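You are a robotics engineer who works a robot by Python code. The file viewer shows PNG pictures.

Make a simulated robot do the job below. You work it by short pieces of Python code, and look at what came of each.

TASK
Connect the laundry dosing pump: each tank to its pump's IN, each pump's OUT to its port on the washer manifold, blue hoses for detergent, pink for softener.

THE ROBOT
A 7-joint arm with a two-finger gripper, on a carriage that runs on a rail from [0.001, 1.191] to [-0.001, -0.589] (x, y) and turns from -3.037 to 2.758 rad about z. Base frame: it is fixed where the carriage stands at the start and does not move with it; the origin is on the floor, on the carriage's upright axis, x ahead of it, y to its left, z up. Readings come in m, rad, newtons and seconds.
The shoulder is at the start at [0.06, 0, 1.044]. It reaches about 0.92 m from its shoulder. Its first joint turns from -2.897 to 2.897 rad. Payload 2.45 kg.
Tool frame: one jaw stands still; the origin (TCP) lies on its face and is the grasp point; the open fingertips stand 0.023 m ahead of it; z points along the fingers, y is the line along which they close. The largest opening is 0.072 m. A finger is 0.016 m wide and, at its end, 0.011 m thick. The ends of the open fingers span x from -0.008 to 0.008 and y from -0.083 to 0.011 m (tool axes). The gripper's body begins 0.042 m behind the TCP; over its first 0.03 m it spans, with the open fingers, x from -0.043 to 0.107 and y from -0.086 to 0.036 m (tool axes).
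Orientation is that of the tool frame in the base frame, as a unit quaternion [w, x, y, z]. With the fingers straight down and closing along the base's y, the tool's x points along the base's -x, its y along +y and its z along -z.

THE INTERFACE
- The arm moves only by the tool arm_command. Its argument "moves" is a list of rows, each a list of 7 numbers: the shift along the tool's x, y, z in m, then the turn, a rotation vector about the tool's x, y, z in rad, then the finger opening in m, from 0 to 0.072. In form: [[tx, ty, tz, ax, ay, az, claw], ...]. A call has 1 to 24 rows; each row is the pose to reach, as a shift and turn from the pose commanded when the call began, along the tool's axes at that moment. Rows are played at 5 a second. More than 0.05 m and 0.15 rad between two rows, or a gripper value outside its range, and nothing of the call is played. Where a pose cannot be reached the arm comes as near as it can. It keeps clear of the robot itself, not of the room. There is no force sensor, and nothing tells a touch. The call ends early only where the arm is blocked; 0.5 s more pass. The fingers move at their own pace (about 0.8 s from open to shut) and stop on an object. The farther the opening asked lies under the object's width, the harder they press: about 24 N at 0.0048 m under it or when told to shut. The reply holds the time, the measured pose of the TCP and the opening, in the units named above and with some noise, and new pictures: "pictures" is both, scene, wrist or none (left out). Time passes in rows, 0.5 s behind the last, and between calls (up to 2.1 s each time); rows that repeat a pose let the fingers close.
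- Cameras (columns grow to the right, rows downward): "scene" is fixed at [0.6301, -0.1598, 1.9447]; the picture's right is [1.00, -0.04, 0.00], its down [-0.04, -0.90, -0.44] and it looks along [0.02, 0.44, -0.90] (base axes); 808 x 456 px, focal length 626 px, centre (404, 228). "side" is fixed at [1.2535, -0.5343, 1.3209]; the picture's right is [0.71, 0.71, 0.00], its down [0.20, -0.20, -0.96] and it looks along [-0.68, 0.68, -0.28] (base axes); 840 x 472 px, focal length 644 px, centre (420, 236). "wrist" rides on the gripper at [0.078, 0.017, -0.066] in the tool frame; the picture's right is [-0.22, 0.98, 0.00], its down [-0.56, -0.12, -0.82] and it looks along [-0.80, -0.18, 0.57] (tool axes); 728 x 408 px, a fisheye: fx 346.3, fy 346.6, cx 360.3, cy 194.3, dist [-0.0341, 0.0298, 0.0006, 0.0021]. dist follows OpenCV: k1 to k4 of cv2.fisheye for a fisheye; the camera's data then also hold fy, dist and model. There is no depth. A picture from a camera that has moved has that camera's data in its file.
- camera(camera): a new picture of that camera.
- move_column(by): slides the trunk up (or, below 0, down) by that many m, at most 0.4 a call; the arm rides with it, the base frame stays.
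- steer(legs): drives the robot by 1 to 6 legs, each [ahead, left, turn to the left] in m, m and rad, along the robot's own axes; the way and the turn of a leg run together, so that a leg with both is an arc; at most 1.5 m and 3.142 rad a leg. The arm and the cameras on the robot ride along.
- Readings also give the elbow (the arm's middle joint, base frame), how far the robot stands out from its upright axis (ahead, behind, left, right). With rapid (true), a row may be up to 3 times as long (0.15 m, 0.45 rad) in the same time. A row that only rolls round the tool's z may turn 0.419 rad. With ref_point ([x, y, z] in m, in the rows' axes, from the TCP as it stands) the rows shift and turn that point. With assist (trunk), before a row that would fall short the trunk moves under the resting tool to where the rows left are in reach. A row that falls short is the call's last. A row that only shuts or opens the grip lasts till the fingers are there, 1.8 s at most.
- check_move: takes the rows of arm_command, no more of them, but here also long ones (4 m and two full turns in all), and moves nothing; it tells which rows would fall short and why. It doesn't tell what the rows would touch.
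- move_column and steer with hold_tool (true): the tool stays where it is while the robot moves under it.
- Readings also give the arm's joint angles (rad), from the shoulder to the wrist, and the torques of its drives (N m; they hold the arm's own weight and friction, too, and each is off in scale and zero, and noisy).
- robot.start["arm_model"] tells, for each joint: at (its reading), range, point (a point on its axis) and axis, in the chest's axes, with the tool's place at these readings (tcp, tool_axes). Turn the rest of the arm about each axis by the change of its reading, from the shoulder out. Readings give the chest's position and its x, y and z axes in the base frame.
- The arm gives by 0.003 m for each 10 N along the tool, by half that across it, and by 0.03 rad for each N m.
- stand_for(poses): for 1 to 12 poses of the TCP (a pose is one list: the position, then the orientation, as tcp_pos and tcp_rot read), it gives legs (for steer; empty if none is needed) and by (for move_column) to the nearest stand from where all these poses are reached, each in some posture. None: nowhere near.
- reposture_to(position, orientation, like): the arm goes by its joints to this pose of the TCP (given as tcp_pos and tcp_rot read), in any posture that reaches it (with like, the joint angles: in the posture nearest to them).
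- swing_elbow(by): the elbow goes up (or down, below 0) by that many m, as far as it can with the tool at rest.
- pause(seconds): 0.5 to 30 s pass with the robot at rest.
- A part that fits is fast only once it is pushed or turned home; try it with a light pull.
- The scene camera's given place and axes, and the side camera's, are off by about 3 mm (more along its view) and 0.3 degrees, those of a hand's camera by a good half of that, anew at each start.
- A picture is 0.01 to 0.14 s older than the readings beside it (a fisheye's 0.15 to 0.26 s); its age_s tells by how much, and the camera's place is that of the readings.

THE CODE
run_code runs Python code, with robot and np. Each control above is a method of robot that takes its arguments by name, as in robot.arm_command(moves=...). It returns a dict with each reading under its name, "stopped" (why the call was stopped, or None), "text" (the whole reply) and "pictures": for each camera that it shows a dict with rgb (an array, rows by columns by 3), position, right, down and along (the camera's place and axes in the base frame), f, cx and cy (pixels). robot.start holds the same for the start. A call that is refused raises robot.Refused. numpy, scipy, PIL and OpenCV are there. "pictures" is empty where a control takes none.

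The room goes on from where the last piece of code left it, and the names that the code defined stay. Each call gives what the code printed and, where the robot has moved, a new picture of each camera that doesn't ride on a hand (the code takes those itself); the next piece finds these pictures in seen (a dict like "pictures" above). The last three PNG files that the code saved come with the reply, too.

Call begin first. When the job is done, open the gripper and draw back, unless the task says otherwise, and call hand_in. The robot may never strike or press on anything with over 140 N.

Request:
begin()

```text
The code runs in /workdir/runs/start0.
clock: 0.0
tcp_pos: [0.4195, -0.2, 1.2802]
tcp_rot: [0.001, -0.001, 1.0, -0.001]
width: 0.0719
joint angles: [0.157, 0.124, -0.401, 1.511, -0.529, 1.833, -1.136]
joint torques: [0.51, -13.88, -0.44, -8.01, -0.38, -0.18, 0.07]
elbow: [0.1402, -0.0297, 1.4436]
trunk travel left (down, up): [-0.527, 0.063]
robot x, y, heading: [0.0006, 0.0024, -0.002]
stands out: [0.481, 0.228, 1.401, 0.799]
chest position: [0.0007, 0.0001, 1.0436]
chest axes: [[1.0, 0.0, 0.0], [0.0, 1.0, 0.0], [0.0, 0.0, 1.0]]
at 0 s; pictures: scene, side
```

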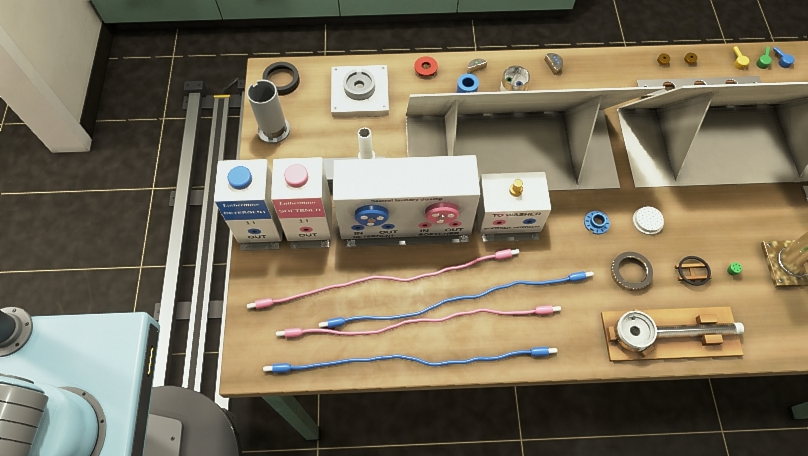

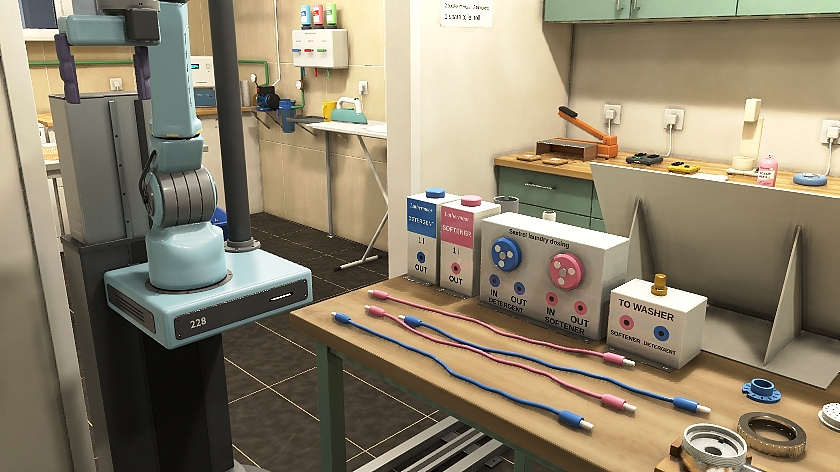

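```python
from PIL import Image
import cv2, pprint
s=robot.start
for k,v in s.items():
    if k!='pictures': print(k, v)
for k,p in s['pictures'].items():
    print(k,{a:(b if a!='rgb' else b.shape) for a,b in p.items()})
def save(name,rgb,box=None,z=1):
    im=Image.fromarray(np.asarray(rgb).astype(np.uint8))
    if box: im=im.crop(box)
    if z!=1: im=im.resize((int(im.width*z),int(im.height*z)),Image.BICUBIC)
    im.save(name)
save('a.png',s['pictures']['scene']['rgb'],(200,130,620,400),3.5)
save('b.png',s['pictures']['side']['rgb'],(310,170,730,450),3.5)
w=robot.camera(camera='wrist')
print(w['text'])
p=w['pictures']['wrist']
print({a:(b if a!='rgb' else b.shape) for a,b in p.items()})
save('c.png',p['rgb'],None,2)
```

```text
stopped None
text clock: 0.0
tcp_pos: [0.4195, -0.2, 1.2802]
tcp_rot: [0.001, -0.001, 1.0, -0.001]
width: 0.0719
joint angles: [0.157, 0.124, -0.401, 1.511, -0.529, 1.833, -1.136]
joint torques: [0.51, -13.88, -0.44, -8.01, -0.38, -0.18, 0.07]
elbow: [0.1402, -0.0297, 1.4436]
trunk travel left (down, up): [-0.527, 0.063]
robot x, y, heading: [0.0006, 0.0024, -0.002]
stands out: [0.481, 0.228, 1.401, 0.799]
chest position: [0.0007, 0.0001, 1.0436]
chest axes: [[1.0, 0.0, 0.0], [0.0, 1.0, 0.0], [0.0, 0.0, 1.0]]
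clock 0.0
tcp_pos [0.4195, -0.2, 1.2802]
tcp_rot [0.001, -0.001, 1.0, -0.001]
width 0.0719
joint angles [0.157, 0.124, -0.401, 1.511, -0.529, 1.833, -1.136]
joint torques [0.51, -13.88, -0.44, -8.01, -0.38, -0.18, 0.07]
elbow [0.1402, -0.0297, 1.4436]
trunk travel left (down, up) [-0.527, 0.063]
robot x, y, heading [0.0006, 0.0024, -0.002]
stands out [0.481, 0.228, 1.401, 0.799]
chest position [0.0007, 0.0001, 1.0436]
chest axes [[1.0, 0.0, 0.0], [0.0, 1.0, 0.0], [0.0, 0.0, 1.0]]
arm_model {'at': [0.15743, 0.12479, -0.40195, 1.51198, -0.52901, 1.83277, -1.13708], 'range': [[-2.86234, 2.86234], [-1.46608, 2.05949], [-2.56563, 2.56563], [0.03491, 2.56563], [-2.86234, 2.86234], [-2.86234, 2.86234], [-3.00197, 3.00197]], 'point': [[0.06, 0.0, -0.1684], [0.06, 0.0, 0.0], [0.075, -0.0024, 0.1208], [0.1421, -0.0282, 0.3983], [0.2326, -0.0827, 0.4307], [0.4192, -0.1995, 0.4184], [0.4192, -0.1995, 0.3484]], 'axis': [[0.0, 0.0, -1.0], [0.1568, 0.9876, 0.0], [0.1229, -0.0195, 0.9922], [0.5277, 0.848, -0.0487], [0.8463, -0.5298, -0.0559], [0.7858, 0.3639, -0.5002], [0.0, 0.0, -1.0]], 'slides': [False, False, False, False, False, False, False], 'tcp': [0.4192, -0.1995, 0.2368], 'tool_axes': [[-1.0, 0.0001, 0.0], [0.0001, 1.0, 0.0], [0.0, 0.0, -1.0]]}
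scene {'position': array([ 0.6301, -0.1598,  1.9447]), 'right': array([ 0.9991, -0.0421,  0.    ]), 'down': array([-0.0379, -0.8991, -0.436 ]), 'along': array([ 0.0183,  0.4357, -0.8999]), 'f': 626.4, 'cx': 404.0, 'cy': 228.0, 'age_s': 0.091, 'rgb': (456, 808, 3)}
wrist {'position': array([ 0.3416, -0.1833,  1.3466]), 'right': array([ 2.171e-01,  9.761e-01, -1.000e-04]), 'down': array([ 0.5595, -0.1244,  0.8194]), 'along': array([ 0.7998, -0.178 , -0.5732]), 'f': 346.3, 'cx': 360.3, 'cy': 194.3, 'fy': 346.6, 'dist': array([-0.0341,  0.0298,  0.0006,  0.0021]), 'model': 'fisheye', 'age_s': 0.178, 'rgb': (408, 728, 3)}
side {'position': array([ 1.2535, -0.5343,  1.3209]), 'right': array([0.7088, 0.7054, 0.    ]), 'down': array([ 0.1987, -0.1997, -0.9595]), 'along': array([-0.6768,  0.6801, -0.2817]), 'f': 644.0, 'cx': 420.0, 'cy': 236.0, 'age_s': 0.112, 'rgb': (472, 840, 3)}
taken
{'position': array([ 0.3416, -0.1833,  1.3466]), 'right': array([ 2.171e-01,  9.761e-01, -1.000e-04]), 'down': array([ 0.5595, -0.1244,  0.8194]), 'along': array([ 0.7998, -0.178 , -0.5732]), 'f': 346.3, 'cx': 360.3, 'cy': 194.3, 'fy': 346.6, 'dist': array([-0.0341,  0.0298,  0.0006,  0.0021]), 'model': 'fisheye', 'age_s': 0.178, 'rgb': (408, 728, 3)}
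at 0 s; pictures: a.png, b.png, c.png
```

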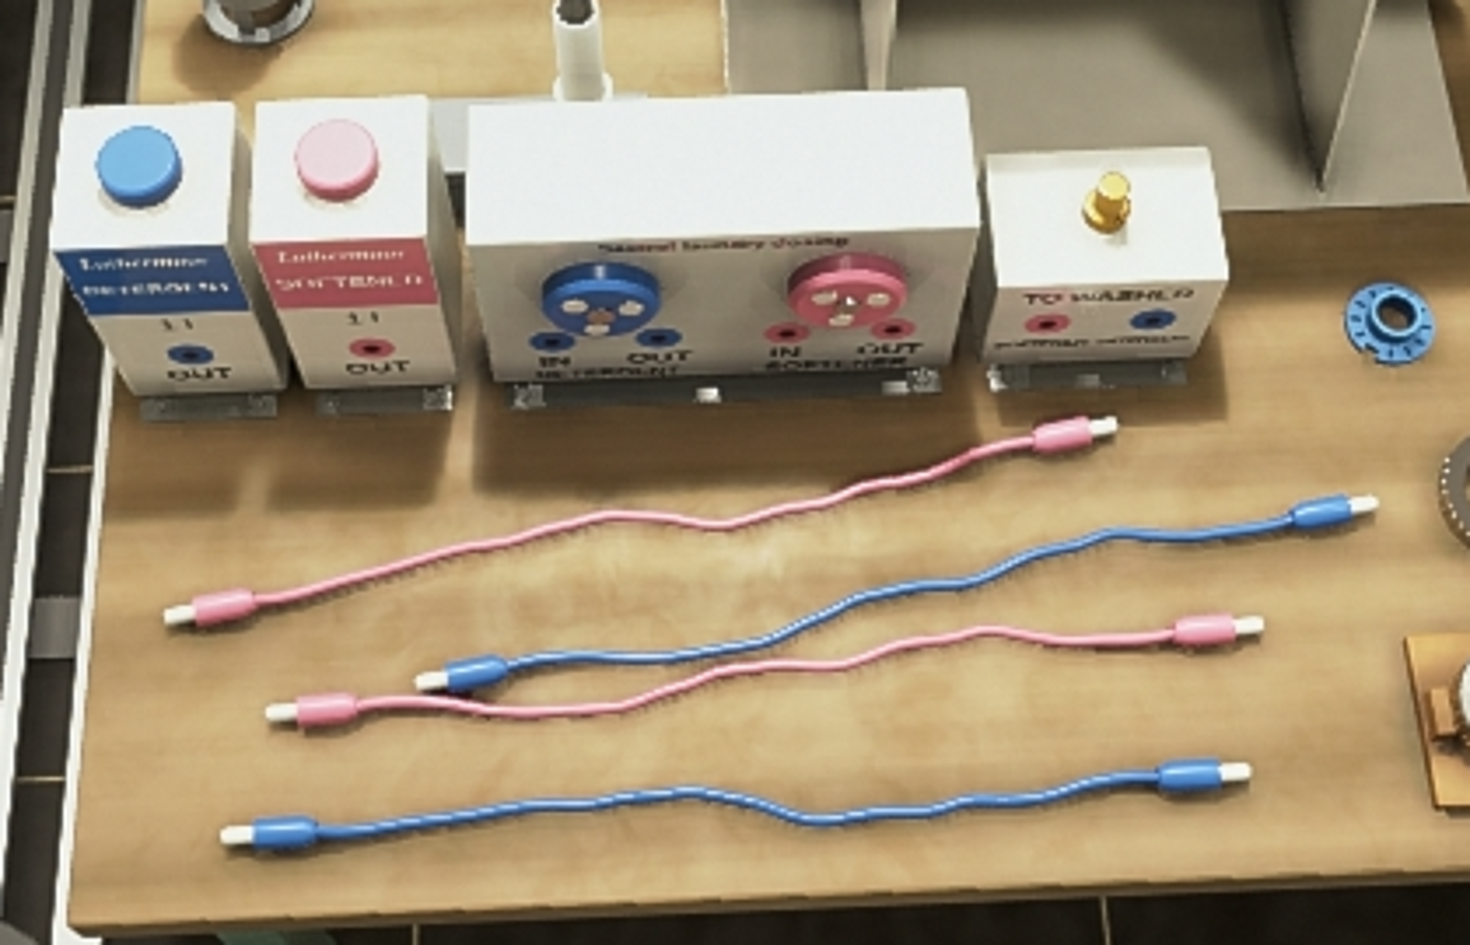

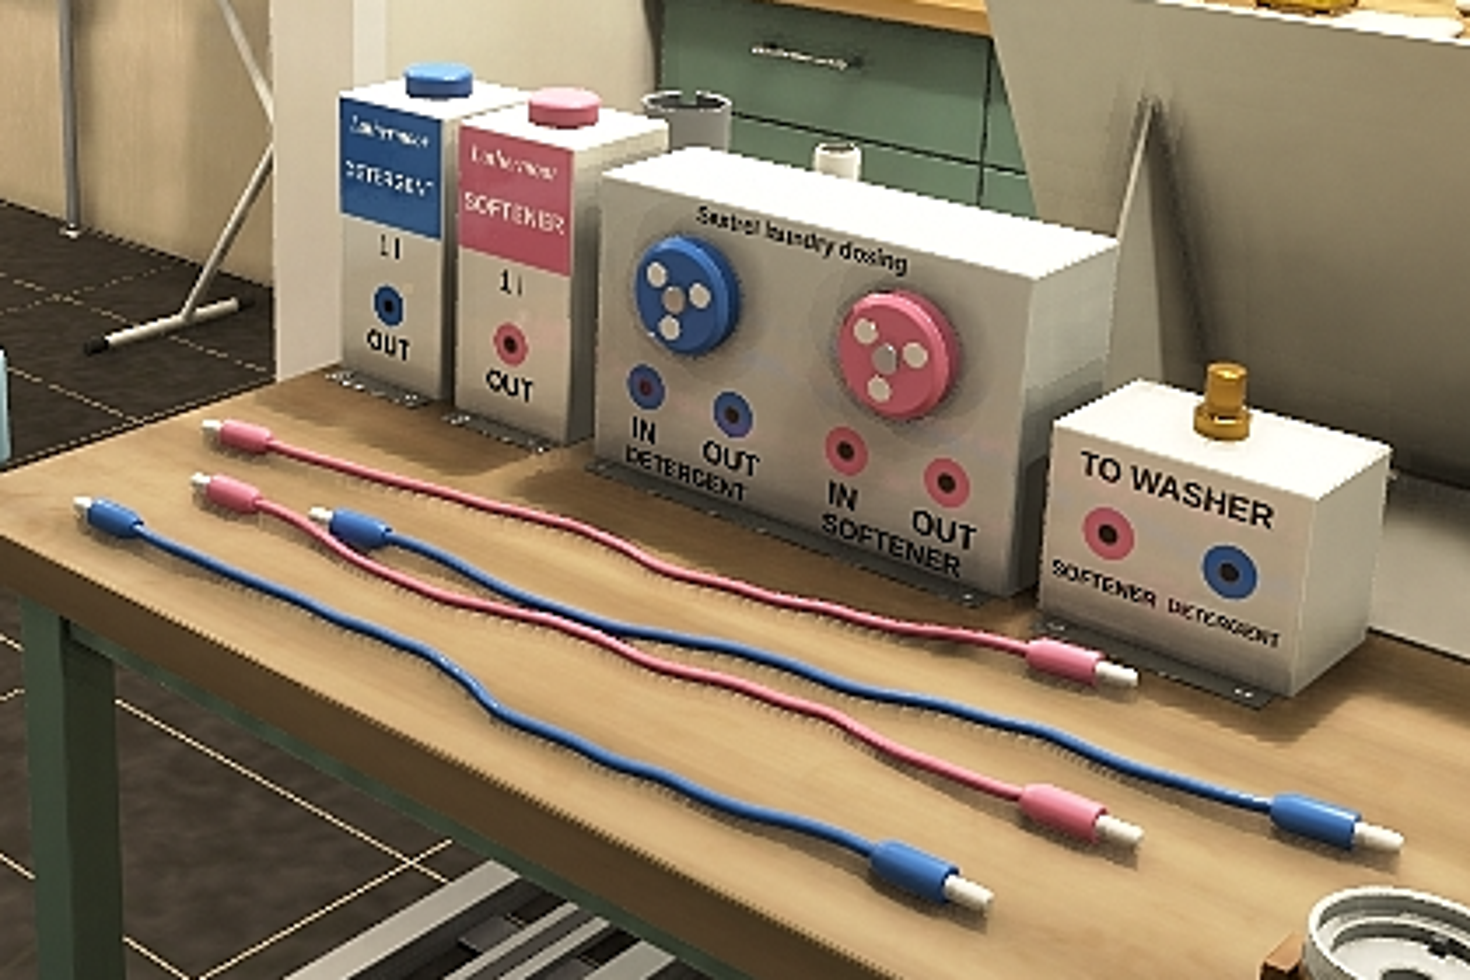

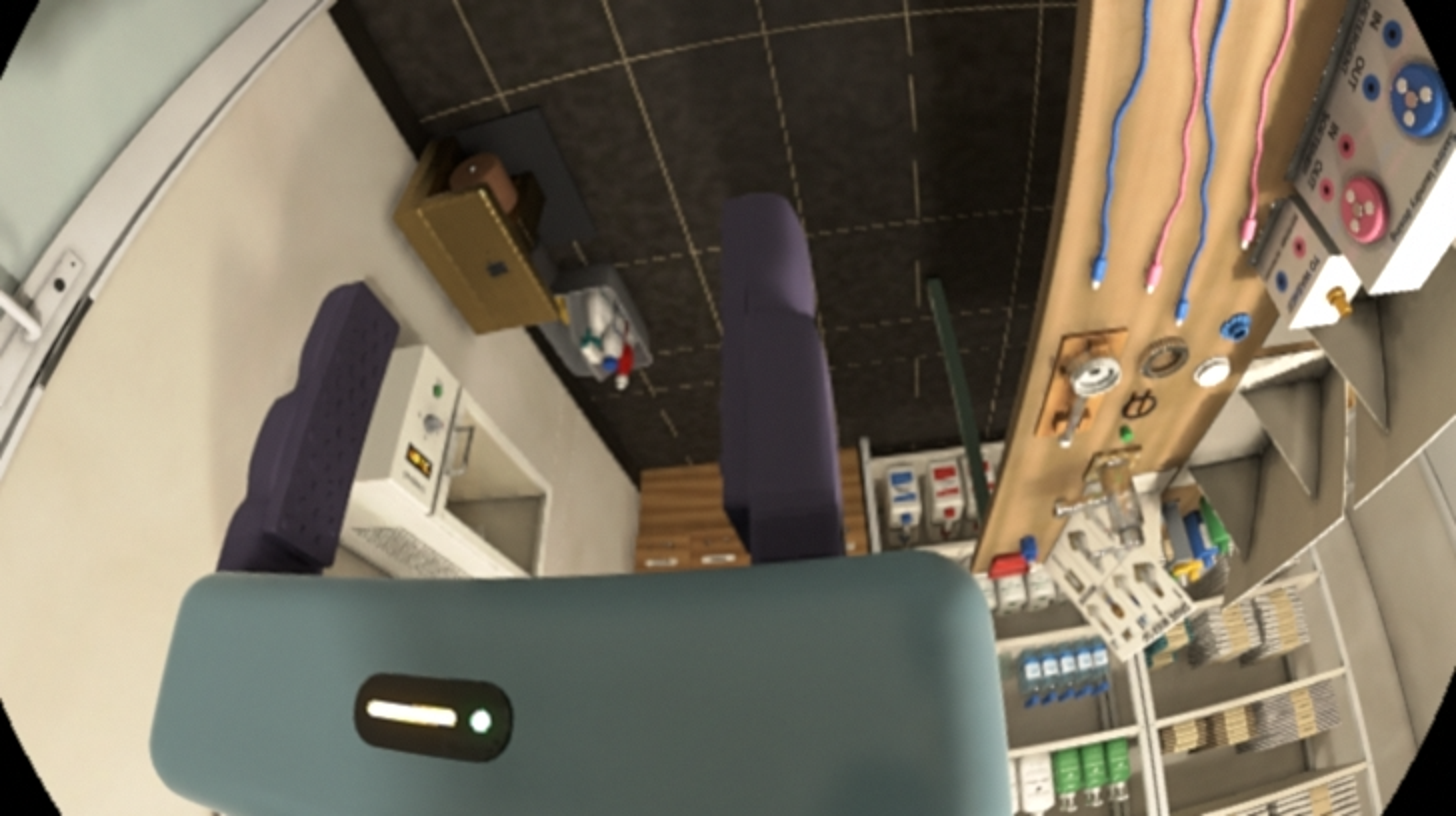

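```python
from scipy.spatial.transform import Rotation as Rot
np.set_printoptions(precision=4,suppress=True,linewidth=160)
def ray(p,u,v):
    if p.get('model')=='fisheye':
        K=np.array([[p['f'],0,p['cx']],[0,p['fy'],p['cy']],[0,0,1.]])
        xd=(u-p['cx'])/p['f']; yd=(v-p['cy'])/p['fy']; td=np.hypot(xd,yd); k=p['dist']
        t=td
        for _ in range(20):
            f=t*(1+k[0]*t**2+k[1]*t**4+k[2]*t**6+k[3]*t**8)-td
            df=1+3*k[0]*t**2+5*k[1]*t**4+7*k[2]*t**6+9*k[3]*t**8
            t-=f/df
        c=np.array([np.sin(t)*xd/max(td,1e-9),np.sin(t)*yd/max(td,1e-9),np.cos(t)])
    else:
        c=np.array([(u-p['cx'])/p['f'],(v-p['cy'])/p['f'],1])
    d=c[0]*np.array(p['right'])+c[1]*np.array(p['down'])+c[2]*np.array(p['along'])
    return np.array(p['position']),d/np.linalg.norm(d)
def proj(p,X):
    d=np.array(X)-p['position']
    x,y,z=d@p['right'],d@p['down'],d@p['along']
    if p.get('model')=='fisheye':
        r=np.hypot(x,y); t=np.arctan2(r,z); k=p['dist']
        td=t*(1+k[0]*t**2+k[1]*t**4+k[2]*t**6+k[3]*t**8)
        return np.array([p['cx']+p['f']*td*x/np.maximum(r,1e-9),p['cy']+p['fy']*td*y/np.maximum(r,1e-9)]).T
    return np.array([p['cx']+p['f']*x/z,p['cy']+p['f']*y/z]).T
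def tri(rays):
    A=np.zeros((3,3));b=np.zeros(3)
    for o,d in rays:
        M=np.eye(3)-np.outer(d,d);A+=M;b+=M@o
    X=np.linalg.solve(A,b)
    return X,[np.linalg.norm(np.cross(X-o,d)) for o,d in rays]
def onz(p,u,v,z):
    o,d=ray(p,u,v); return o+d*(z-o[2])/d[2]
S0=s['pictures']['scene'];D0=s['pictures']['side']
def zz(u,v,off,z): return ((u+.5)/z+off[0]-.5,(v+.5)/z+off[1]-.5)
names=['tD','tS','DI','DO','SI','SO','mS','mD']
a=[(189,354),(371,348),(551,342),(659,338),(786,333),(892,329),(1046,324),(1152,320)]
b=[(388,305),(510,344),(646,387),(733,414),(846,451),(946,483),(1107,533),(1230,572)]
P0={}
for n,x,y in zip(names,a,b):
    X,e=tri([ray(S0,*zz(*x,(200,130),3.5)),ray(D0,*zz(*y,(310,170),3.5))]);P0[n]=X;print(n,X,np.array(e))
print()
ends={'p1L':((166,616),(206,430)),'p1Lb':((256,601),(272,443)),'p1R':((1116,426),(1135,679)),'p1Rb':((1034,440),(1030,655)),
'b1L':((417,682),(314,516)),'b1Lb':((508,668),(390,537)),'b1R':((1377,503),(1398,842)),'b1Rb':((1292,517),(1272,808)),
'p2L':((267,714),(195,482)),'p2Lb':((358,707),(262,503)),'p2R':((1263,625),(1139,835)),'p2Rb':((1174,634),(1020,797)),
'b2L':((221,836),(79,506)),'b2Lb':((318,831),(142,527)),'b2R':((1250,772),(988,902)),'b2Rb':((1157,777),(873,855))}
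for n,(x,y) in ends.items():
    X,e=tri([ray(S0,*zz(*x,(200,130),3.5)),ray(D0,*zz(*y,(310,170),3.5))]);print(n,X,np.array(e))
for n,x,y in [('pump top FL',(467,243),(602,176)),('pump top FR',(979,226),(1033,279)),('pump bot FR',(954,364),(1008,594)),('man top FL',(989,283),(1054,421)),('man top FR',(1228,277),(1316,500)),('tank top FL',(52,249),(340,97)),('bluehead',(600,317),(673,299)),('pinkhead',(849,305),(884,358))]:
    X,e=tri([ray(S0,*zz(*x,(200,130),3.5)),ray(D0,*zz(*y,(310,170),3.5))]);print(n,X,np.array(e))
```

```text
tD [0.3767 0.347  0.9117] [0.0009 0.0009]
tS [0.4716 0.3469 0.9111] [0.001 0.001]
DI [0.5661 0.3472 0.9102] [0.0015 0.0015]
DO [0.6227 0.3468 0.9106] [0.0013 0.0013]
SI [0.6897 0.3477 0.9091] [0.0014 0.0014]
SO [0.7455 0.3476 0.9089] [0.0012 0.0012]
mS [0.8271 0.3473 0.909 ] [0.0015 0.0015]
mD [0.8837 0.3477 0.9084] [0.0017 0.0017]

p1L [0.3627 0.2192 0.8658] [0.0005 0.0005]
p1Lb [0.4099 0.2246 0.8697] [0.0011 0.0011]
p1R [0.8661 0.3054 0.8669] [0.0016 0.0016]
p1Rb [0.821  0.2996 0.8644] [0.0007 0.0007]
b1L [0.4928 0.1781 0.8671] [0.0005 0.0005]
b1Lb [0.5397 0.1838 0.8685] [0.0013 0.0013]
b1R [0.9976 0.2547 0.8673] [0.0008 0.0008]
b1Rb [0.9522 0.2496 0.8647] [0.0007 0.0007]
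p2L [0.4175 0.1645 0.8672] [0.0005 0.0005]
p2Lb [0.4643 0.167  0.8686] [0.0019 0.0019]
p2R [0.9274 0.1902 0.8678] [0.001 0.001]
p2Rb [0.8807 0.1874 0.8659] [0.0002 0.0002]
b2L [0.3976 0.1041 0.8662] [0.0007 0.0007]
b2Lb [0.4464 0.1044 0.8696] [0.0016 0.0016]
b2R [0.9094 0.1144 0.866 ] [0.0006 0.0006]
b2Rb [0.8625 0.1138 0.8649] [0.0001 0.0001]
pump top FL [0.5326 0.3484 1.0182] [0.0007 0.0007]
pump top FR [0.7801 0.3487 1.0168] [0.0016 0.0016]
pump bot FR [0.7825 0.3466 0.8646] [0.0012 0.0012]
man top FL [0.7935 0.3519 0.9514] [0.0027 0.0027]
man top FR [0.9153 0.3498 0.9506] [0.0016 0.0016]
tank top FL [0.3371 0.3477 1.0288] [0.0008 0.0008]
bluehead [0.5941 0.3311 0.9689] [0.0012 0.0012]
pinkhead [0.718  0.3322 0.9684] [0.0005 0.0005]
at 0 s; pictures: none, as the robot has not moved
```

```python
from scipy.optimize import least_squares
AM=s['arm_model']
Q0=np.array(AM['at']);QR=np.array(AM['range']);PT=np.array(AM['point']);AX=np.array(AM['axis']);AX/=np.linalg.norm(AX,axis=1)[:,None]
TA=np.array(AM['tool_axes']).T
def fk(q,chest=np.array([0,0,1.0436]),yaw=0.,full=False):
    R=np.eye(3);t=np.zeros(3);pts=[]
    for i in range(7):
        Ri=Rot.from_rotvec(AX[i]*(q[i]-Q0[i])).as_matrix()
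        pts.append(R@PT[i]+t)
        t=R@(PT[i]-Ri@PT[i])+t; R=R@Ri
    Rc=Rot.from_euler('z',yaw).as_matrix()
    p=Rc@(R@np.array(AM['tcp'])+t)+chest; Rt=Rc@R@TA
    if full: return p,Rt,np.array([Rc@x+chest for x in pts])
    return p,Rt
def q2R(q): return Rot.from_quat([q[1],q[2],q[3],q[0]]).as_matrix()
def R2q(R):
    q=Rot.from_matrix(R).as_quat(); return [float(q[3]),float(q[0]),float(q[1]),float(q[2])]
def ik(p,R,q0,chest=np.array([0,0,1.0436]),yaw=0.,w=0.002):
    def f(q):
        pp,RR=fk(q,chest,yaw)
        return np.r_[pp-p,0.2*Rot.from_matrix(RR@R.T).as_rotvec(),w*(q-q0)]
    r=least_squares(f,np.clip(q0,QR[:,0]+1e-3,QR[:,1]-1e-3),bounds=(QR[:,0],QR[:,1]))
    e=f(r.x); return r.x,np.linalg.norm(e[:3]),np.linalg.norm(e[3:6])/0.2
def Rgrasp(yaw,tilt,roll=0.):
    # yaw: heading of plug tip; tilt: fingers lean toward the tip; roll: about plug axis
    a=np.array([np.cos(yaw),np.sin(yaw),0.]);dn=np.array([0,0,-1.])
    z=np.cos(tilt)*dn+np.sin(tilt)*a; x=-np.cos(tilt)*a+np.sin(tilt)*dn; y=np.cross(z,x)
    return Rot.from_rotvec(a*roll).as_matrix()@np.c_[x,y,z]
d2r=np.pi/180
print(fk(Q0),Rgrasp(0,0))
for x in [0.377,0.472,0.566,0.623,0.69,0.746,0.827,0.884]:
  for roll in [0,-15,-30,-45,-55]:
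    R=Rgrasp(np.pi/2,25*d2r,roll*d2r)
    p=np.array([x,0.32,0.91])-R@np.array([0,-0.008,0.015])
    ch=np.array([0,0.24,1.0436])
    q,e1,e2=ik(p,R,np.array([0,0.8,0,1.,0,1.5,-2]),ch)
    print(x,roll,R[:,2].round(2),q.round(2),round(e1,4),round(e2,3))
    if e1<1e-3: break
```

```text
(array([ 0.4192, -0.1995,  1.2804]), array([[-1.    ,  0.0001,  0.    ],
       [ 0.0001,  1.    ,  0.    ],
       [ 0.    ,  0.    , -1.    ]])) [[-1.  0.  0.]
 [ 0.  1.  0.]
 [ 0.  0. -1.]]
0.377 0 [ 0.    0.42 -0.91] [ 0.51  0.5   0.6   2.5   0.6   0.3  -2.27] 0.0001 0.001
0.472 0 [ 0.    0.42 -0.91] [ 0.2   0.55  0.25  2.2   0.54  0.58 -2.33] 0.0 0.0
0.566 0 [ 0.    0.42 -0.91] [ 0.12  0.68  0.16  1.87  0.36  0.78 -2.23] 0.0 0.0
0.623 0 [ 0.    0.42 -0.91] [ 0.08  0.78  0.12  1.64  0.26  0.92 -2.19] 0.0 0.0
0.69 0 [ 0.    0.42 -0.91] [ 0.05  0.92  0.09  1.33  0.16  1.11 -2.15] 0.0 0.0
0.746 0 [ 0.    0.42 -0.91] [ 0.03  1.07  0.06  0.99  0.06  1.32 -2.14] 0.0 0.0
0.827 0 [ 0.    0.42 -0.91] [ 0.    1.42 -0.03  0.21 -0.07  1.75 -2.14] 0.0144 0.065
0.827 -15 [ 0.23  0.42 -0.88] [ 0.03  1.22  0.09  0.68  0.09  1.21 -2.15] 0.0 0.0
0.884 0 [ 0.    0.42 -0.91] [ 0.    1.42  0.01  0.21 -0.02  1.56 -2.06] 0.0459 0.206
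0.884 -15 [ 0.23  0.42 -0.88] [ 0.    1.43  0.02  0.21  0.05  1.39 -2.11] 0.0209 0.091
0.884 -30 [ 0.45  0.42 -0.78] [ 0.03  1.34  0.14  0.47  0.14  1.03 -2.19] 0.0 0.0
at 0 s; pictures: none, as the robot has not moved
```

```python
G=np.array([0,-0.008,0.015])
rng=np.random.default_rng(0)
for yc in [0.,0.22]:
  ch=np.array([0,yc,1.0436])
  for nm,pg,yaw in [('Lgrasp',[0.39,0.22,0.868],180),('Lgrasp2',[0.52,0.18,0.868],180),('insert',[0.47,0.32,0.91],90),('insert2',[0.69,0.32,0.91],90),('Rgrasp',[0.75,0.18,0.868],0)]:
    R=Rgrasp(yaw*d2r,25*d2r);p=np.array(pg)-R@G
    for sg in [1,-1]:
        best=None
        for k in range(12):
            q0=np.array([-np.arctan2(p[1]-yc,p[0]-.06),0.7,0,1.7,rng.uniform(-2.8,2.8),sg*1.2,rng.uniform(-3,3)])
            q,e1,e2=ik(p,R,q0,ch,w=np.array([0,0,0.02,0,0,0,0])+1e-5)
            if e1<1e-3 and e2<.01 and np.sign(q[5])==sg and (best is None or abs(q[2])<abs(best[2])): best=q
        print(yc,nm,sg,None if best is None else best.round(2))
```

```text
0.0 Lgrasp 1 [-0.59  0.72 -0.16  2.    0.12  1.02  3.  ]
0.0 Lgrasp -1 [-0.47  0.71 -0.    2.   -2.62 -0.98  0.52]
0.0 Lgrasp2 1 [-0.31  0.88 -0.    1.59 -0.22  1.3   2.99]
0.0 Lgrasp2 -1 [-0.31  0.88  0.    1.59 -2.64 -1.3   0.58]
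0.0 insert 1 [-0.53  0.63  0.    1.98  0.79  0.55 -2.01]
0.0 insert -1 [-0.53  0.63 -0.    1.98 -2.07 -0.55  1.41]
0.0 insert2 1 [-0.36  1.03 -0.    1.08  0.22  1.1  -1.79]
0.0 insert2 -1 [-0.36  1.03 -0.    1.08 -2.33 -1.1   1.94]
0.0 Rgrasp 1 [-0.3   1.01 -0.    1.27 -0.42  0.53  0.39]
0.0 Rgrasp -1 [-0.26  1.01  0.08  1.27  2.86 -0.55 -2.38]
0.22 Lgrasp 1 [ 0.02  0.65  0.    2.18 -0.24  0.87  2.9 ]
0.22 Lgrasp -1 [-0.04  0.65 -0.07  2.18 -2.86 -0.87  0.16]
0.22 Lgrasp2 1 [ 0.09  0.83  0.    1.69 -0.39  1.24  2.74]
0.22 Lgrasp2 -1 [ 0.09  0.83  0.    1.69 -2.84 -1.24  0.28]
0.22 insert 1 [-0.04  0.54 -0.    2.2   0.73  0.66 -2.51]
0.22 insert -1 [-0.04  0.54 -0.    2.2  -2.07 -0.66  0.97]
0.22 insert2 1 [-0.03  0.92 -0.    1.33  0.24  1.12 -2.18]
0.22 insert2 -1 [-0.03  0.92 -0.    1.33 -2.29 -1.12  1.57]
0.22 Rgrasp 1 [ 0.05  0.95 -0.    1.41 -0.04  0.4  -0.21]
0.22 Rgrasp -1 [ 0.01  0.95 -0.08  1.41 -2.8  -0.41  3.  ]
at 0 s; pictures: none, as the robot has not moved
```

```python
class St: pass
st=St(); st.p=np.array([0.4192,-0.1995,1.2804])+np.array([0.0003,-0.0003,0]); st.R=Rgrasp(0,0); st.w=0.072; st.last=s
def meas(r=None):
    r=r or st.last
    return np.array(r['tcp_pos']),q2R(r['tcp_rot'])
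def rep(r=None):
    r=r or st.last
    p,R=meas(r)
    print('t',r['clock'],'tcp',p,'err mm',((p-st.p)*1e3).round(1),'rot err',Rot.from_matrix(R@st.R.T).as_rotvec().round(3),'w',r['width'],'q',r['joint angles'],'stopped',r['stopped'])
def mkrows(wps,step,rstep):
    out=[];p,R,w=st.p,st.R,st.w
    for (p1,R1,w1) in wps:
        p1=p if p1 is None else np.array(p1,float); R1=R if R1 is None else R1; w1=w if w1 is None else w1
        rv=Rot.from_matrix(R.T@R1).as_rotvec()
        n=int(max(1,np.ceil(np.linalg.norm(p1-p)/step-1e-9),np.ceil(np.linalg.norm(rv)/rstep-1e-9)))
        for i in range(1,n+1):
            out.append((p+(p1-p)*i/n,R@Rot.from_rotvec(rv*i/n).as_matrix(),w1))
        p,R,w=p1,R1,w1
    return out
def rel(ch): return [[*map(float,st.R.T@(p-st.p)),*map(float,Rot.from_matrix(st.R.T@R).as_rotvec()),float(w)] for p,R,w in ch]
def path(wps,step=0.03,rstep=0.1,pics='none',quiet=False):
    out=mkrows(wps,step,rstep)
    for i in range(0,len(out),24):
        ch=out[i:i+24]
        kw={} if pics=='none' or i+24<len(out) else {'pictures':pics}
        r=robot.arm_command(moves=rel(ch),**kw)
        st.last=r; st.p,st.R,st.w=ch[-1]
        p,R=meas(r)
        if r['stopped'] or np.linalg.norm(p-st.p)>0.012:
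            print('!!! STOP/short',r['text']); rep(r); st.p,st.R=p,R; raise RuntimeError('stopped')
    if not quiet: rep(r)
    return r
def go(p=None,R=None,w=None,**k): return path([(p,R,w)],**k)
def chk(wps):
    out=mkrows(wps,0.2,0.6)
    r=robot.check_move(moves=rel(out)); print(r['text']); return r
def cam(c='wrist'): return robot.camera(camera=c)['pictures'][c]
Rin=Rgrasp(np.pi/2,25*d2r)
wp=[([0.45,-0.05,1.22],Rgrasp(45*d2r,10*d2r),0.04),([0.52,0.17,1.05],Rin,0.04)]
chk(wp)
path(wp)
print(st.last['text'])
W=cam();save('c.png',W['rgb'],None,2)
D=cam('side');save('b.png',D['rgb'],(200,0,620,300),3.5)
```

```text
every row is in reach
t 4.3 tcp [0.5208 0.1707 1.0486] err mm [ 0.8  0.7 -1.4] rot err [-0.004  0.004  0.002] w 0.04 q [-0.112, 0.428, 0.117, 1.861, 0.257, 0.97, -1.96] stopped None
clock: 4.3
tcp_pos: [0.5208, 0.1707, 1.0486]
tcp_rot: [-0.15, 0.691, -0.69, -0.153]
width: 0.04
joint angles: [-0.112, 0.428, 0.117, 1.861, 0.257, 0.97, -1.96]
joint torques: [1.15, -21.21, 1.29, -6.55, 0.32, -0.15, 0.1]
elbow: [0.2605, 0.0249, 1.3951]
joints allow a turn about the tool's z of: [6.283, -2.094]
trunk travel left (down, up): [-0.527, 0.063]
robot x, y, heading: [0.0006, 0.0024, -0.002]
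stands out: [0.6, 0.228, 1.401, 0.799]
chest position: [0.0006, 0.0, 1.0436]
chest axes: [[1.0, 0.0, 0.0001], [0.0, 1.0, 0.0001], [-0.0001, -0.0001, 1.0]]
at 4 s; pictures: scene, side, c.png, b.png
```

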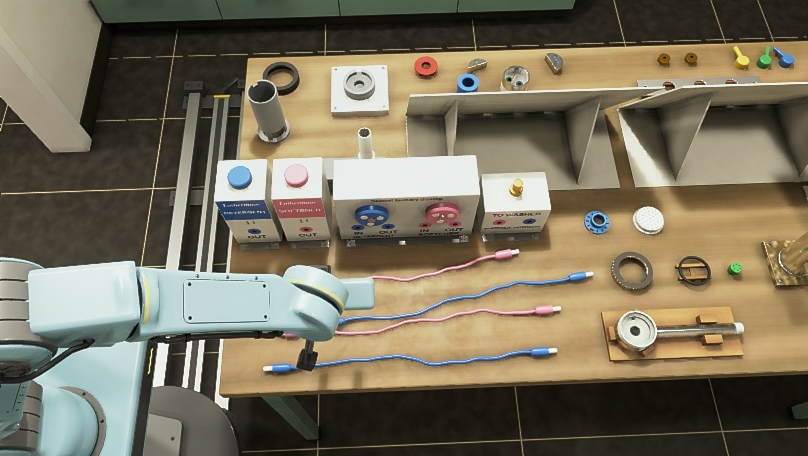

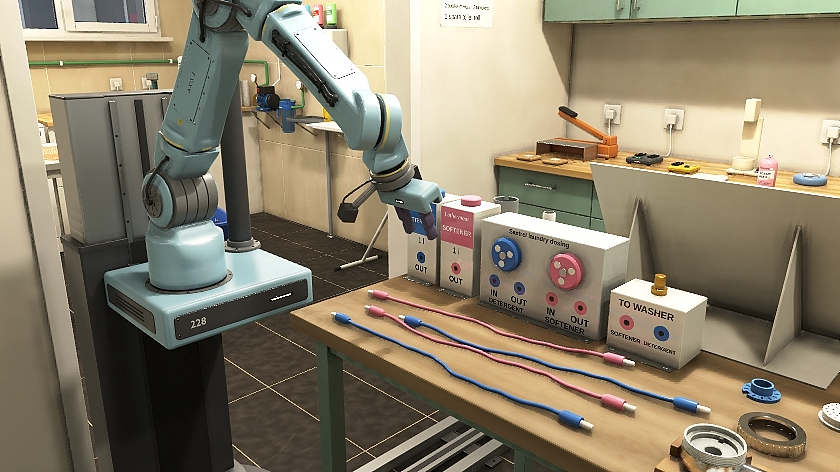

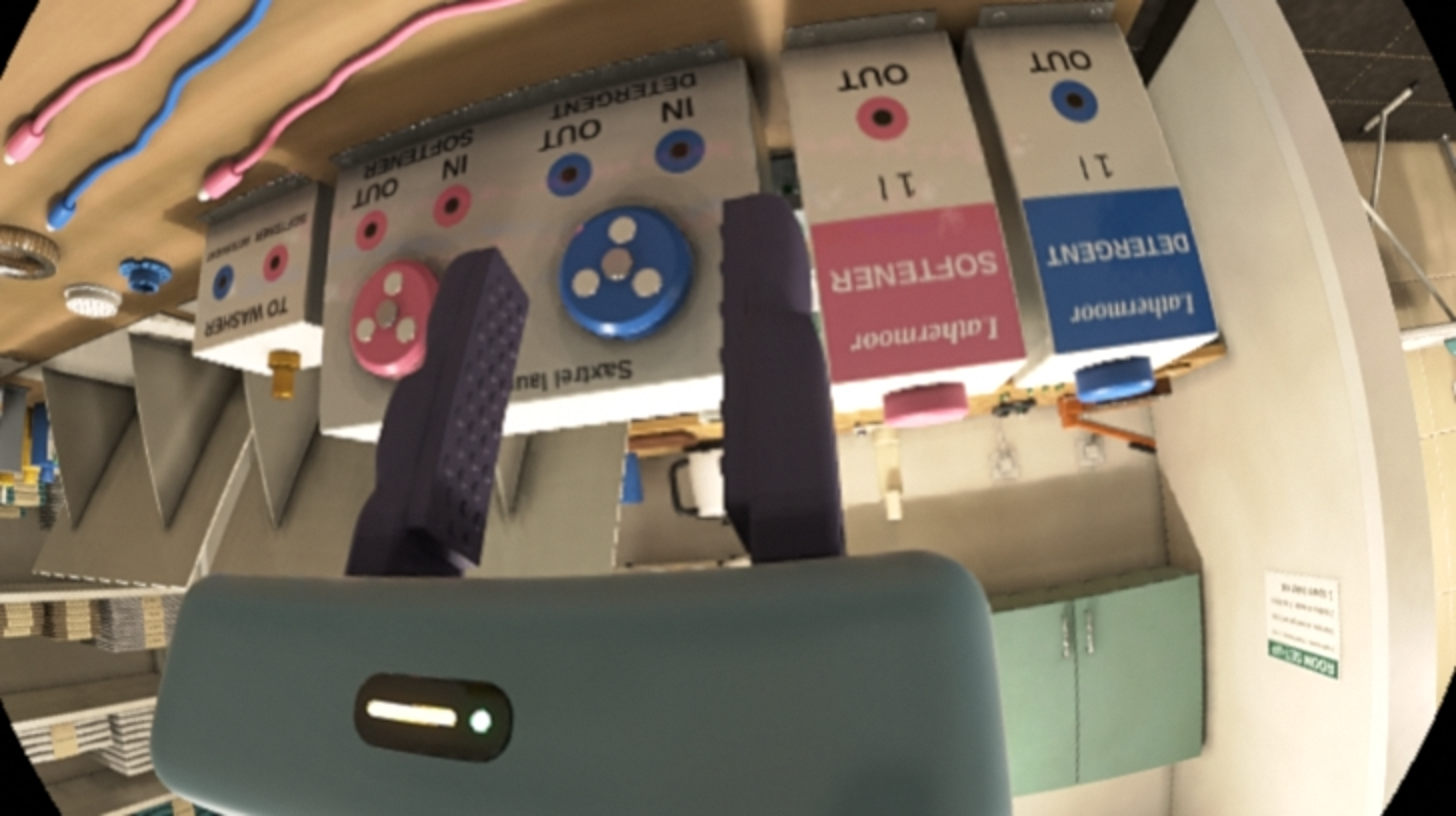

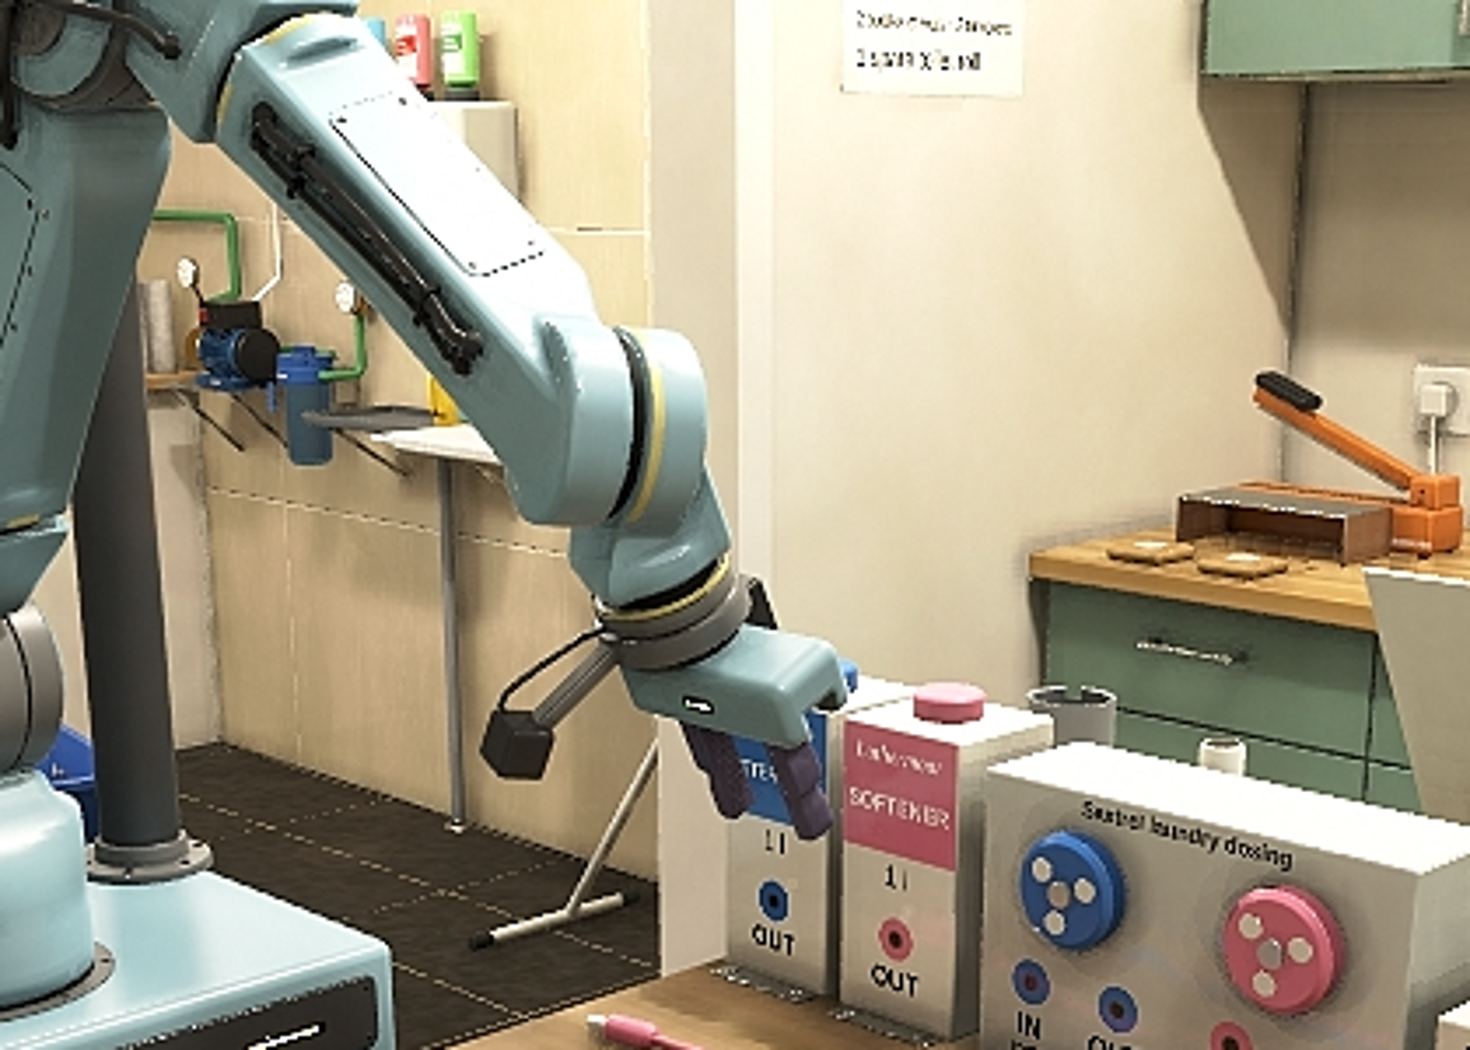

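```python
Rp=Rgrasp(45*d2r,0)
wp=[([0.6,0.08,1.08],Rp,0.016),([0.72,0.0,1.08],Rp,0.016)]
chk(wp);path(wp)
D=cam('side')
p,R=meas()
u=proj(D,p);print(u)
z=5;box=(int(u[0])-130,int(u[1])-190,int(u[0])+110,int(u[1])+30)
im=np.array(Image.fromarray(D['rgb']).crop(box).resize(((box[2]-box[0])*z,(box[3]-box[1])*z),Image.BICUBIC))
def px(c,X,box,z): 
    u=proj(c,X); return (int(round((u[0]-box[0]+.5)*z-.5)),int(round((u[1]-box[1]+.5)*z-.5)))
for x in np.arange(-0.08,0.121,0.02):
    for zt in np.arange(-0.2,0.021,0.02):
        cv2.circle(im,px(D,p+R@np.array([x,0,zt]),box,z),4 if abs(x)>1e-6 or abs(zt)>1e-6 else 8,(255,0,0),-1)
Image.fromarray(im).save('a.png')
Sx=cam('scene');u=proj(Sx,p);save('b.png',Sx['rgb'],(int(u[0])-150,int(u[1])-120,int(u[0])+150,min(456,int(u[1])+120)),4)
```

```text
every row is in reach
t 7.6 tcp [ 0.7187 -0.0003  1.0806] err mm [-1.3 -0.3  0.6] rot err [ 0.003 -0.003  0.002] w 0.0163 q [-0.106, 0.876, -0.278, 0.873, -0.297, 1.695, -1.412] stopped None
[418.0646 250.3477]
at 8 s; pictures: scene, side, a.png, b.png
```

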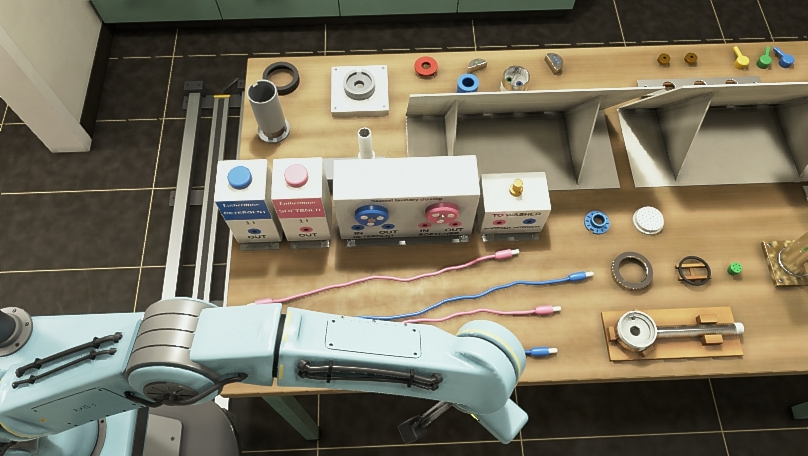

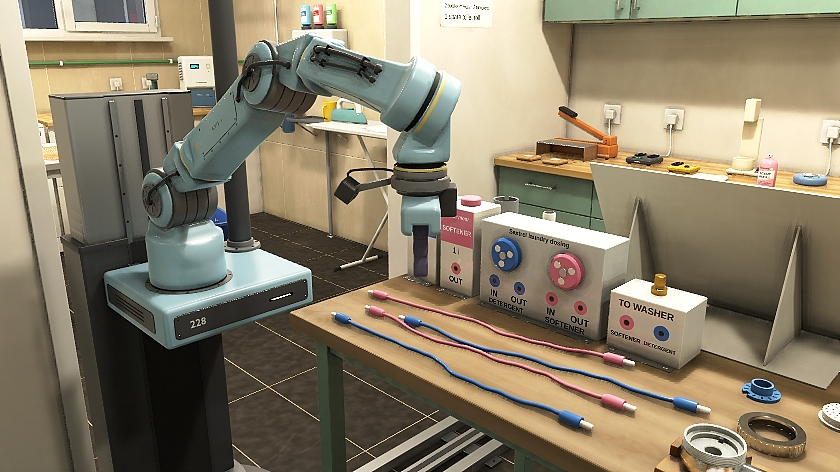

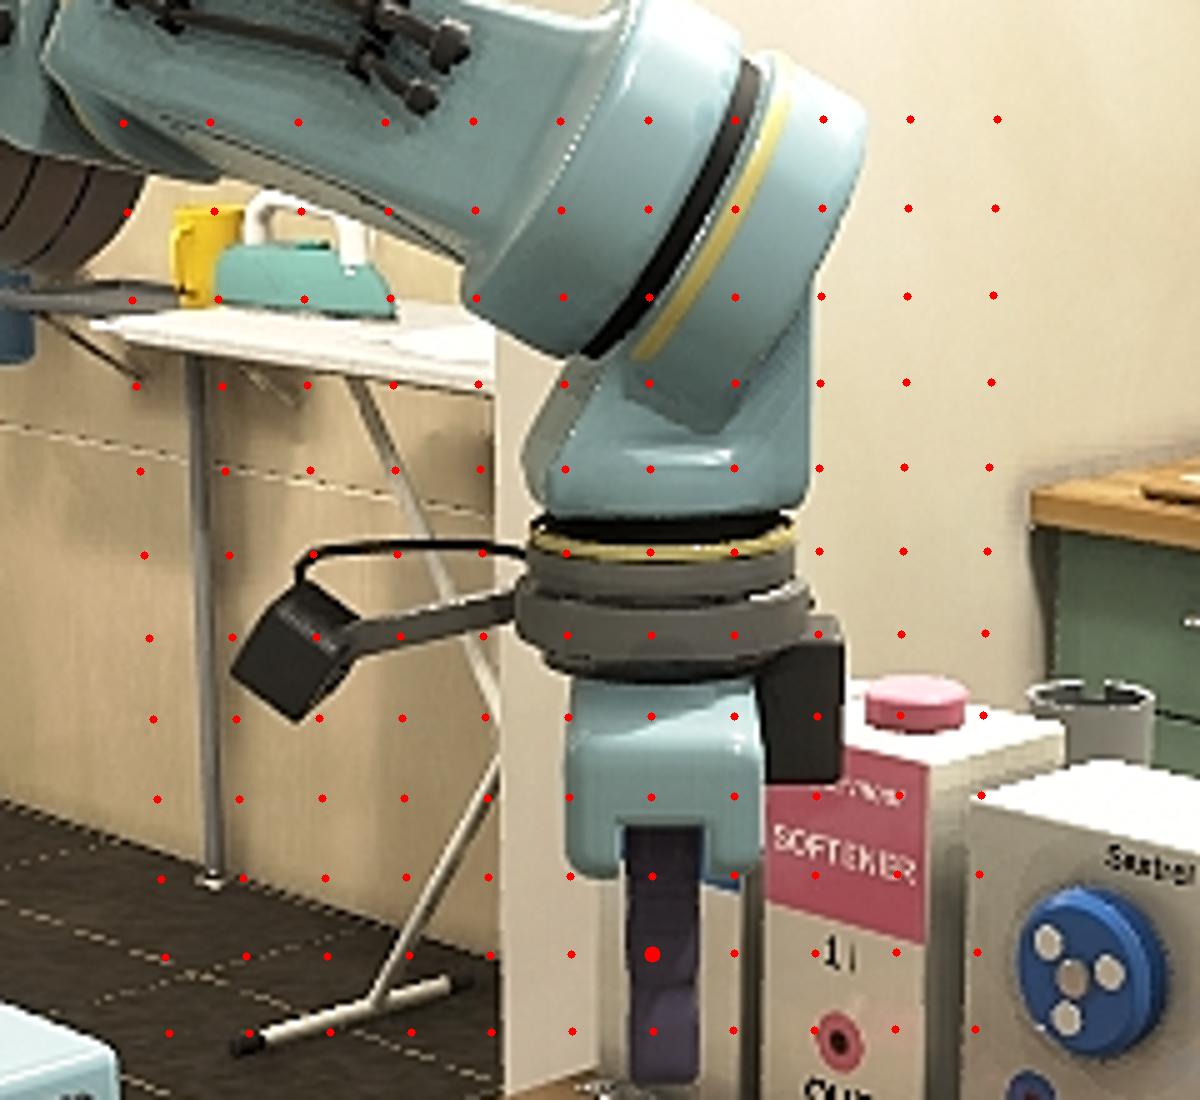

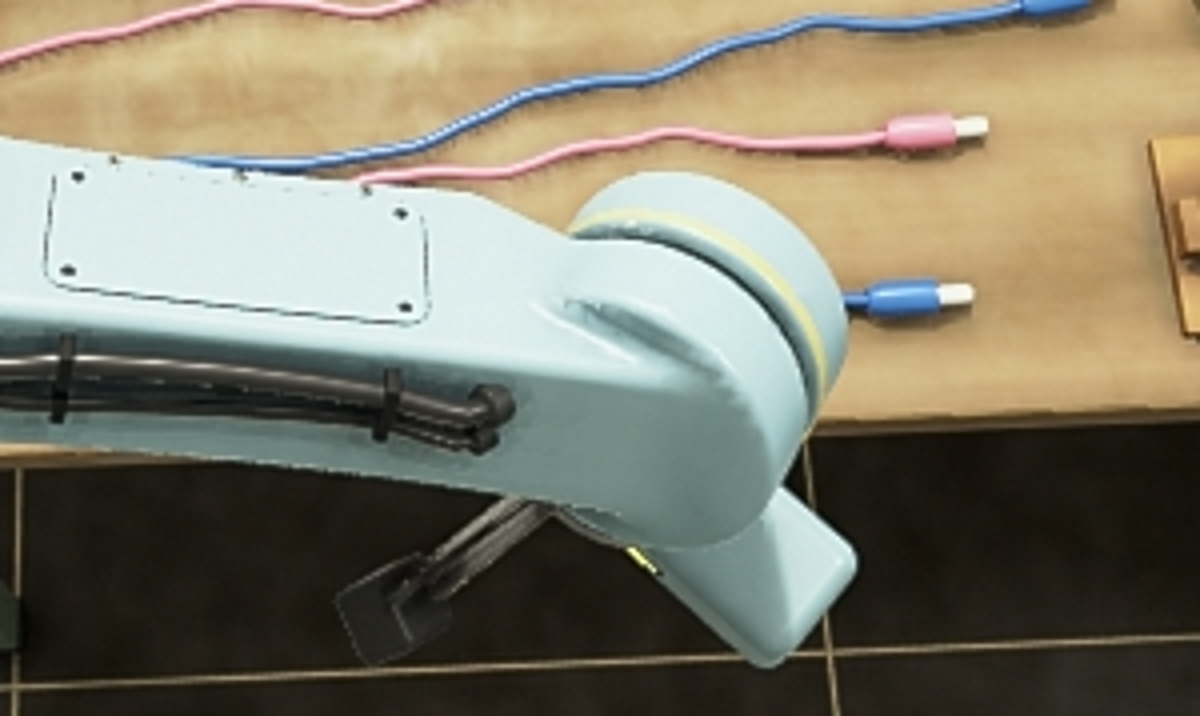

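```python
L=[]
for i in range(8):
    r=robot.pause(seconds=0.5); c=cam()
    L.append(np.r_[r['tcp_pos'],r['tcp_rot'],r['joint torques'],c['position'],c['along']])
L=np.array(L);print(L)
print(L.std(0))
TH=35*d2r
G=np.array([0,-0.008,0.020])
def gpose(g,yaw,tilt=TH,roll=0.,Gt=None):
    R=Rgrasp(yaw,tilt,roll); return np.array(g)-R@(G if Gt is None else Gt),R
views=[]
def snap(tag=''):
    r=robot.pause(seconds=0.5); st.last=r
    c=cam(); c['tcp']=meas(r); c['tag']=tag; c['q']=np.array(r['joint angles']); c['w']=r['width']; return c
p,R=gpose([0.62,0.2,1.02],90*d2r)
go(p,R,0.072)
for g,yaw,tilt,roll in [([0.62,0.25,0.96],90,35,0),([0.55,0.26,0.95],90,35,0),([0.47,0.26,0.95],90,35,0),([0.40,0.26,0.95],90,35,0)]:
    p,R=gpose(g,yaw*d2r,tilt*d2r,roll*d2r); go(p,R); views.append(snap())
im=np.vstack([np.hstack([views[0]['rgb'],views[1]['rgb']]),np.hstack([views[2]['rgb'],views[3]['rgb']])]);save('a.png',im)
```

```text
[[  0.7187  -0.0003   1.0807   0.003   -0.384    0.924    0.001    0.48   -31.      -2.05    -7.25    -0.25    -0.22     0.11     0.6534  -0.0435   1.1467
    0.6938   0.4426  -0.5681]
 [  0.7186  -0.0003   1.0807   0.003   -0.384    0.924    0.001    0.77   -30.73    -2.19    -7.96    -0.33    -0.17     0.09     0.6533  -0.0436   1.1468
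    0.6939   0.4425  -0.5681]
 [  0.7186  -0.0003   1.0807   0.003   -0.384    0.924    0.001    0.88   -30.73    -2.15    -7.79    -0.33    -0.18     0.07     0.6533  -0.0436   1.1468
    0.6939   0.4426  -0.5681]
 [  0.7187  -0.0003   1.0807   0.003   -0.384    0.924    0.001    0.9    -30.52    -2.      -7.62    -0.31    -0.2      0.14     0.6533  -0.0436   1.1468
    0.6938   0.4425  -0.5681]
 [  0.7186  -0.0003   1.0807   0.003   -0.384    0.924    0.001    0.55   -31.13    -2.18    -7.64    -0.29    -0.17     0.09     0.6533  -0.0435   1.1468
    0.6938   0.4426  -0.5681]
 [  0.7187  -0.0003   1.0807   0.003   -0.384    0.924    0.001    0.51   -30.77    -1.86    -7.73    -0.32    -0.19     0.11     0.6533  -0.0436   1.1468
    0.6938   0.4425  -0.5681]
 [  0.7186  -0.0003   1.0807   0.003   -0.384    0.924    0.001    0.7    -30.37    -1.81    -7.76    -0.34    -0.14     0.06     0.6533  -0.0436   1.1468
    0.6938   0.4426  -0.5681]
 [  0.7186  -0.0003   1.0807   0.003   -0.384    0.924    0.001    0.91   -30.58    -1.42    -7.9     -0.37    -0.2      0.09     0.6533  -0.0435   1.1468
    0.6938   0.4426  -0.5681]]
[0.     0.     0.     0.     0.     0.     0.     0.1685 0.232  0.2427 0.2038 0.0334 0.0229 0.0235 0.     0.     0.     0.     0.     0.    ]
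t 14.1 tcp [0.6096 0.186  1.0353] err mm [-2.4 -2.5 -1.1] rot err [-0.    -0.    -0.004] w 0.0719 q [0.009, 0.651, 0.243, 1.566, 0.298, 1.065, -2.033] stopped None
t 15.2 tcp [0.6099 0.2388 0.9755] err mm [-2.1  0.3 -0.9] rot err [-0.002  0.005 -0.006] w 0.0719 q [-0.087, 0.754, 0.243, 1.576, 0.398, 0.894, -1.998] stopped None
t 16.7 tcp [0.5404 0.2489 0.9663] err mm [-1.6  0.4 -0.1] rot err [-0.003 -0.001 -0.002] w 0.0719 q [-0.058, 0.66, 0.33, 1.841, 0.543, 0.689, -2.035] stopped None
t 18.1 tcp [0.4631 0.2489 0.9677] err mm [1.1 0.4 1.3] rot err [-0.002 -0.002 -0.002] w 0.0719 q [0.002, 0.557, 0.447, 2.107, 0.75, 0.51, -2.131] stopped None
t 19.6 tcp [0.3942 0.2505 0.9641] err mm [ 2.2  2.  -2.3] rot err [-0.004 -0.001 -0.   ] w 0.0719 q [0.094, 0.499, 0.623, 2.316, 1.018, 0.342, -2.276] stopped None
at 20 s; pictures: scene, side, a.png
```

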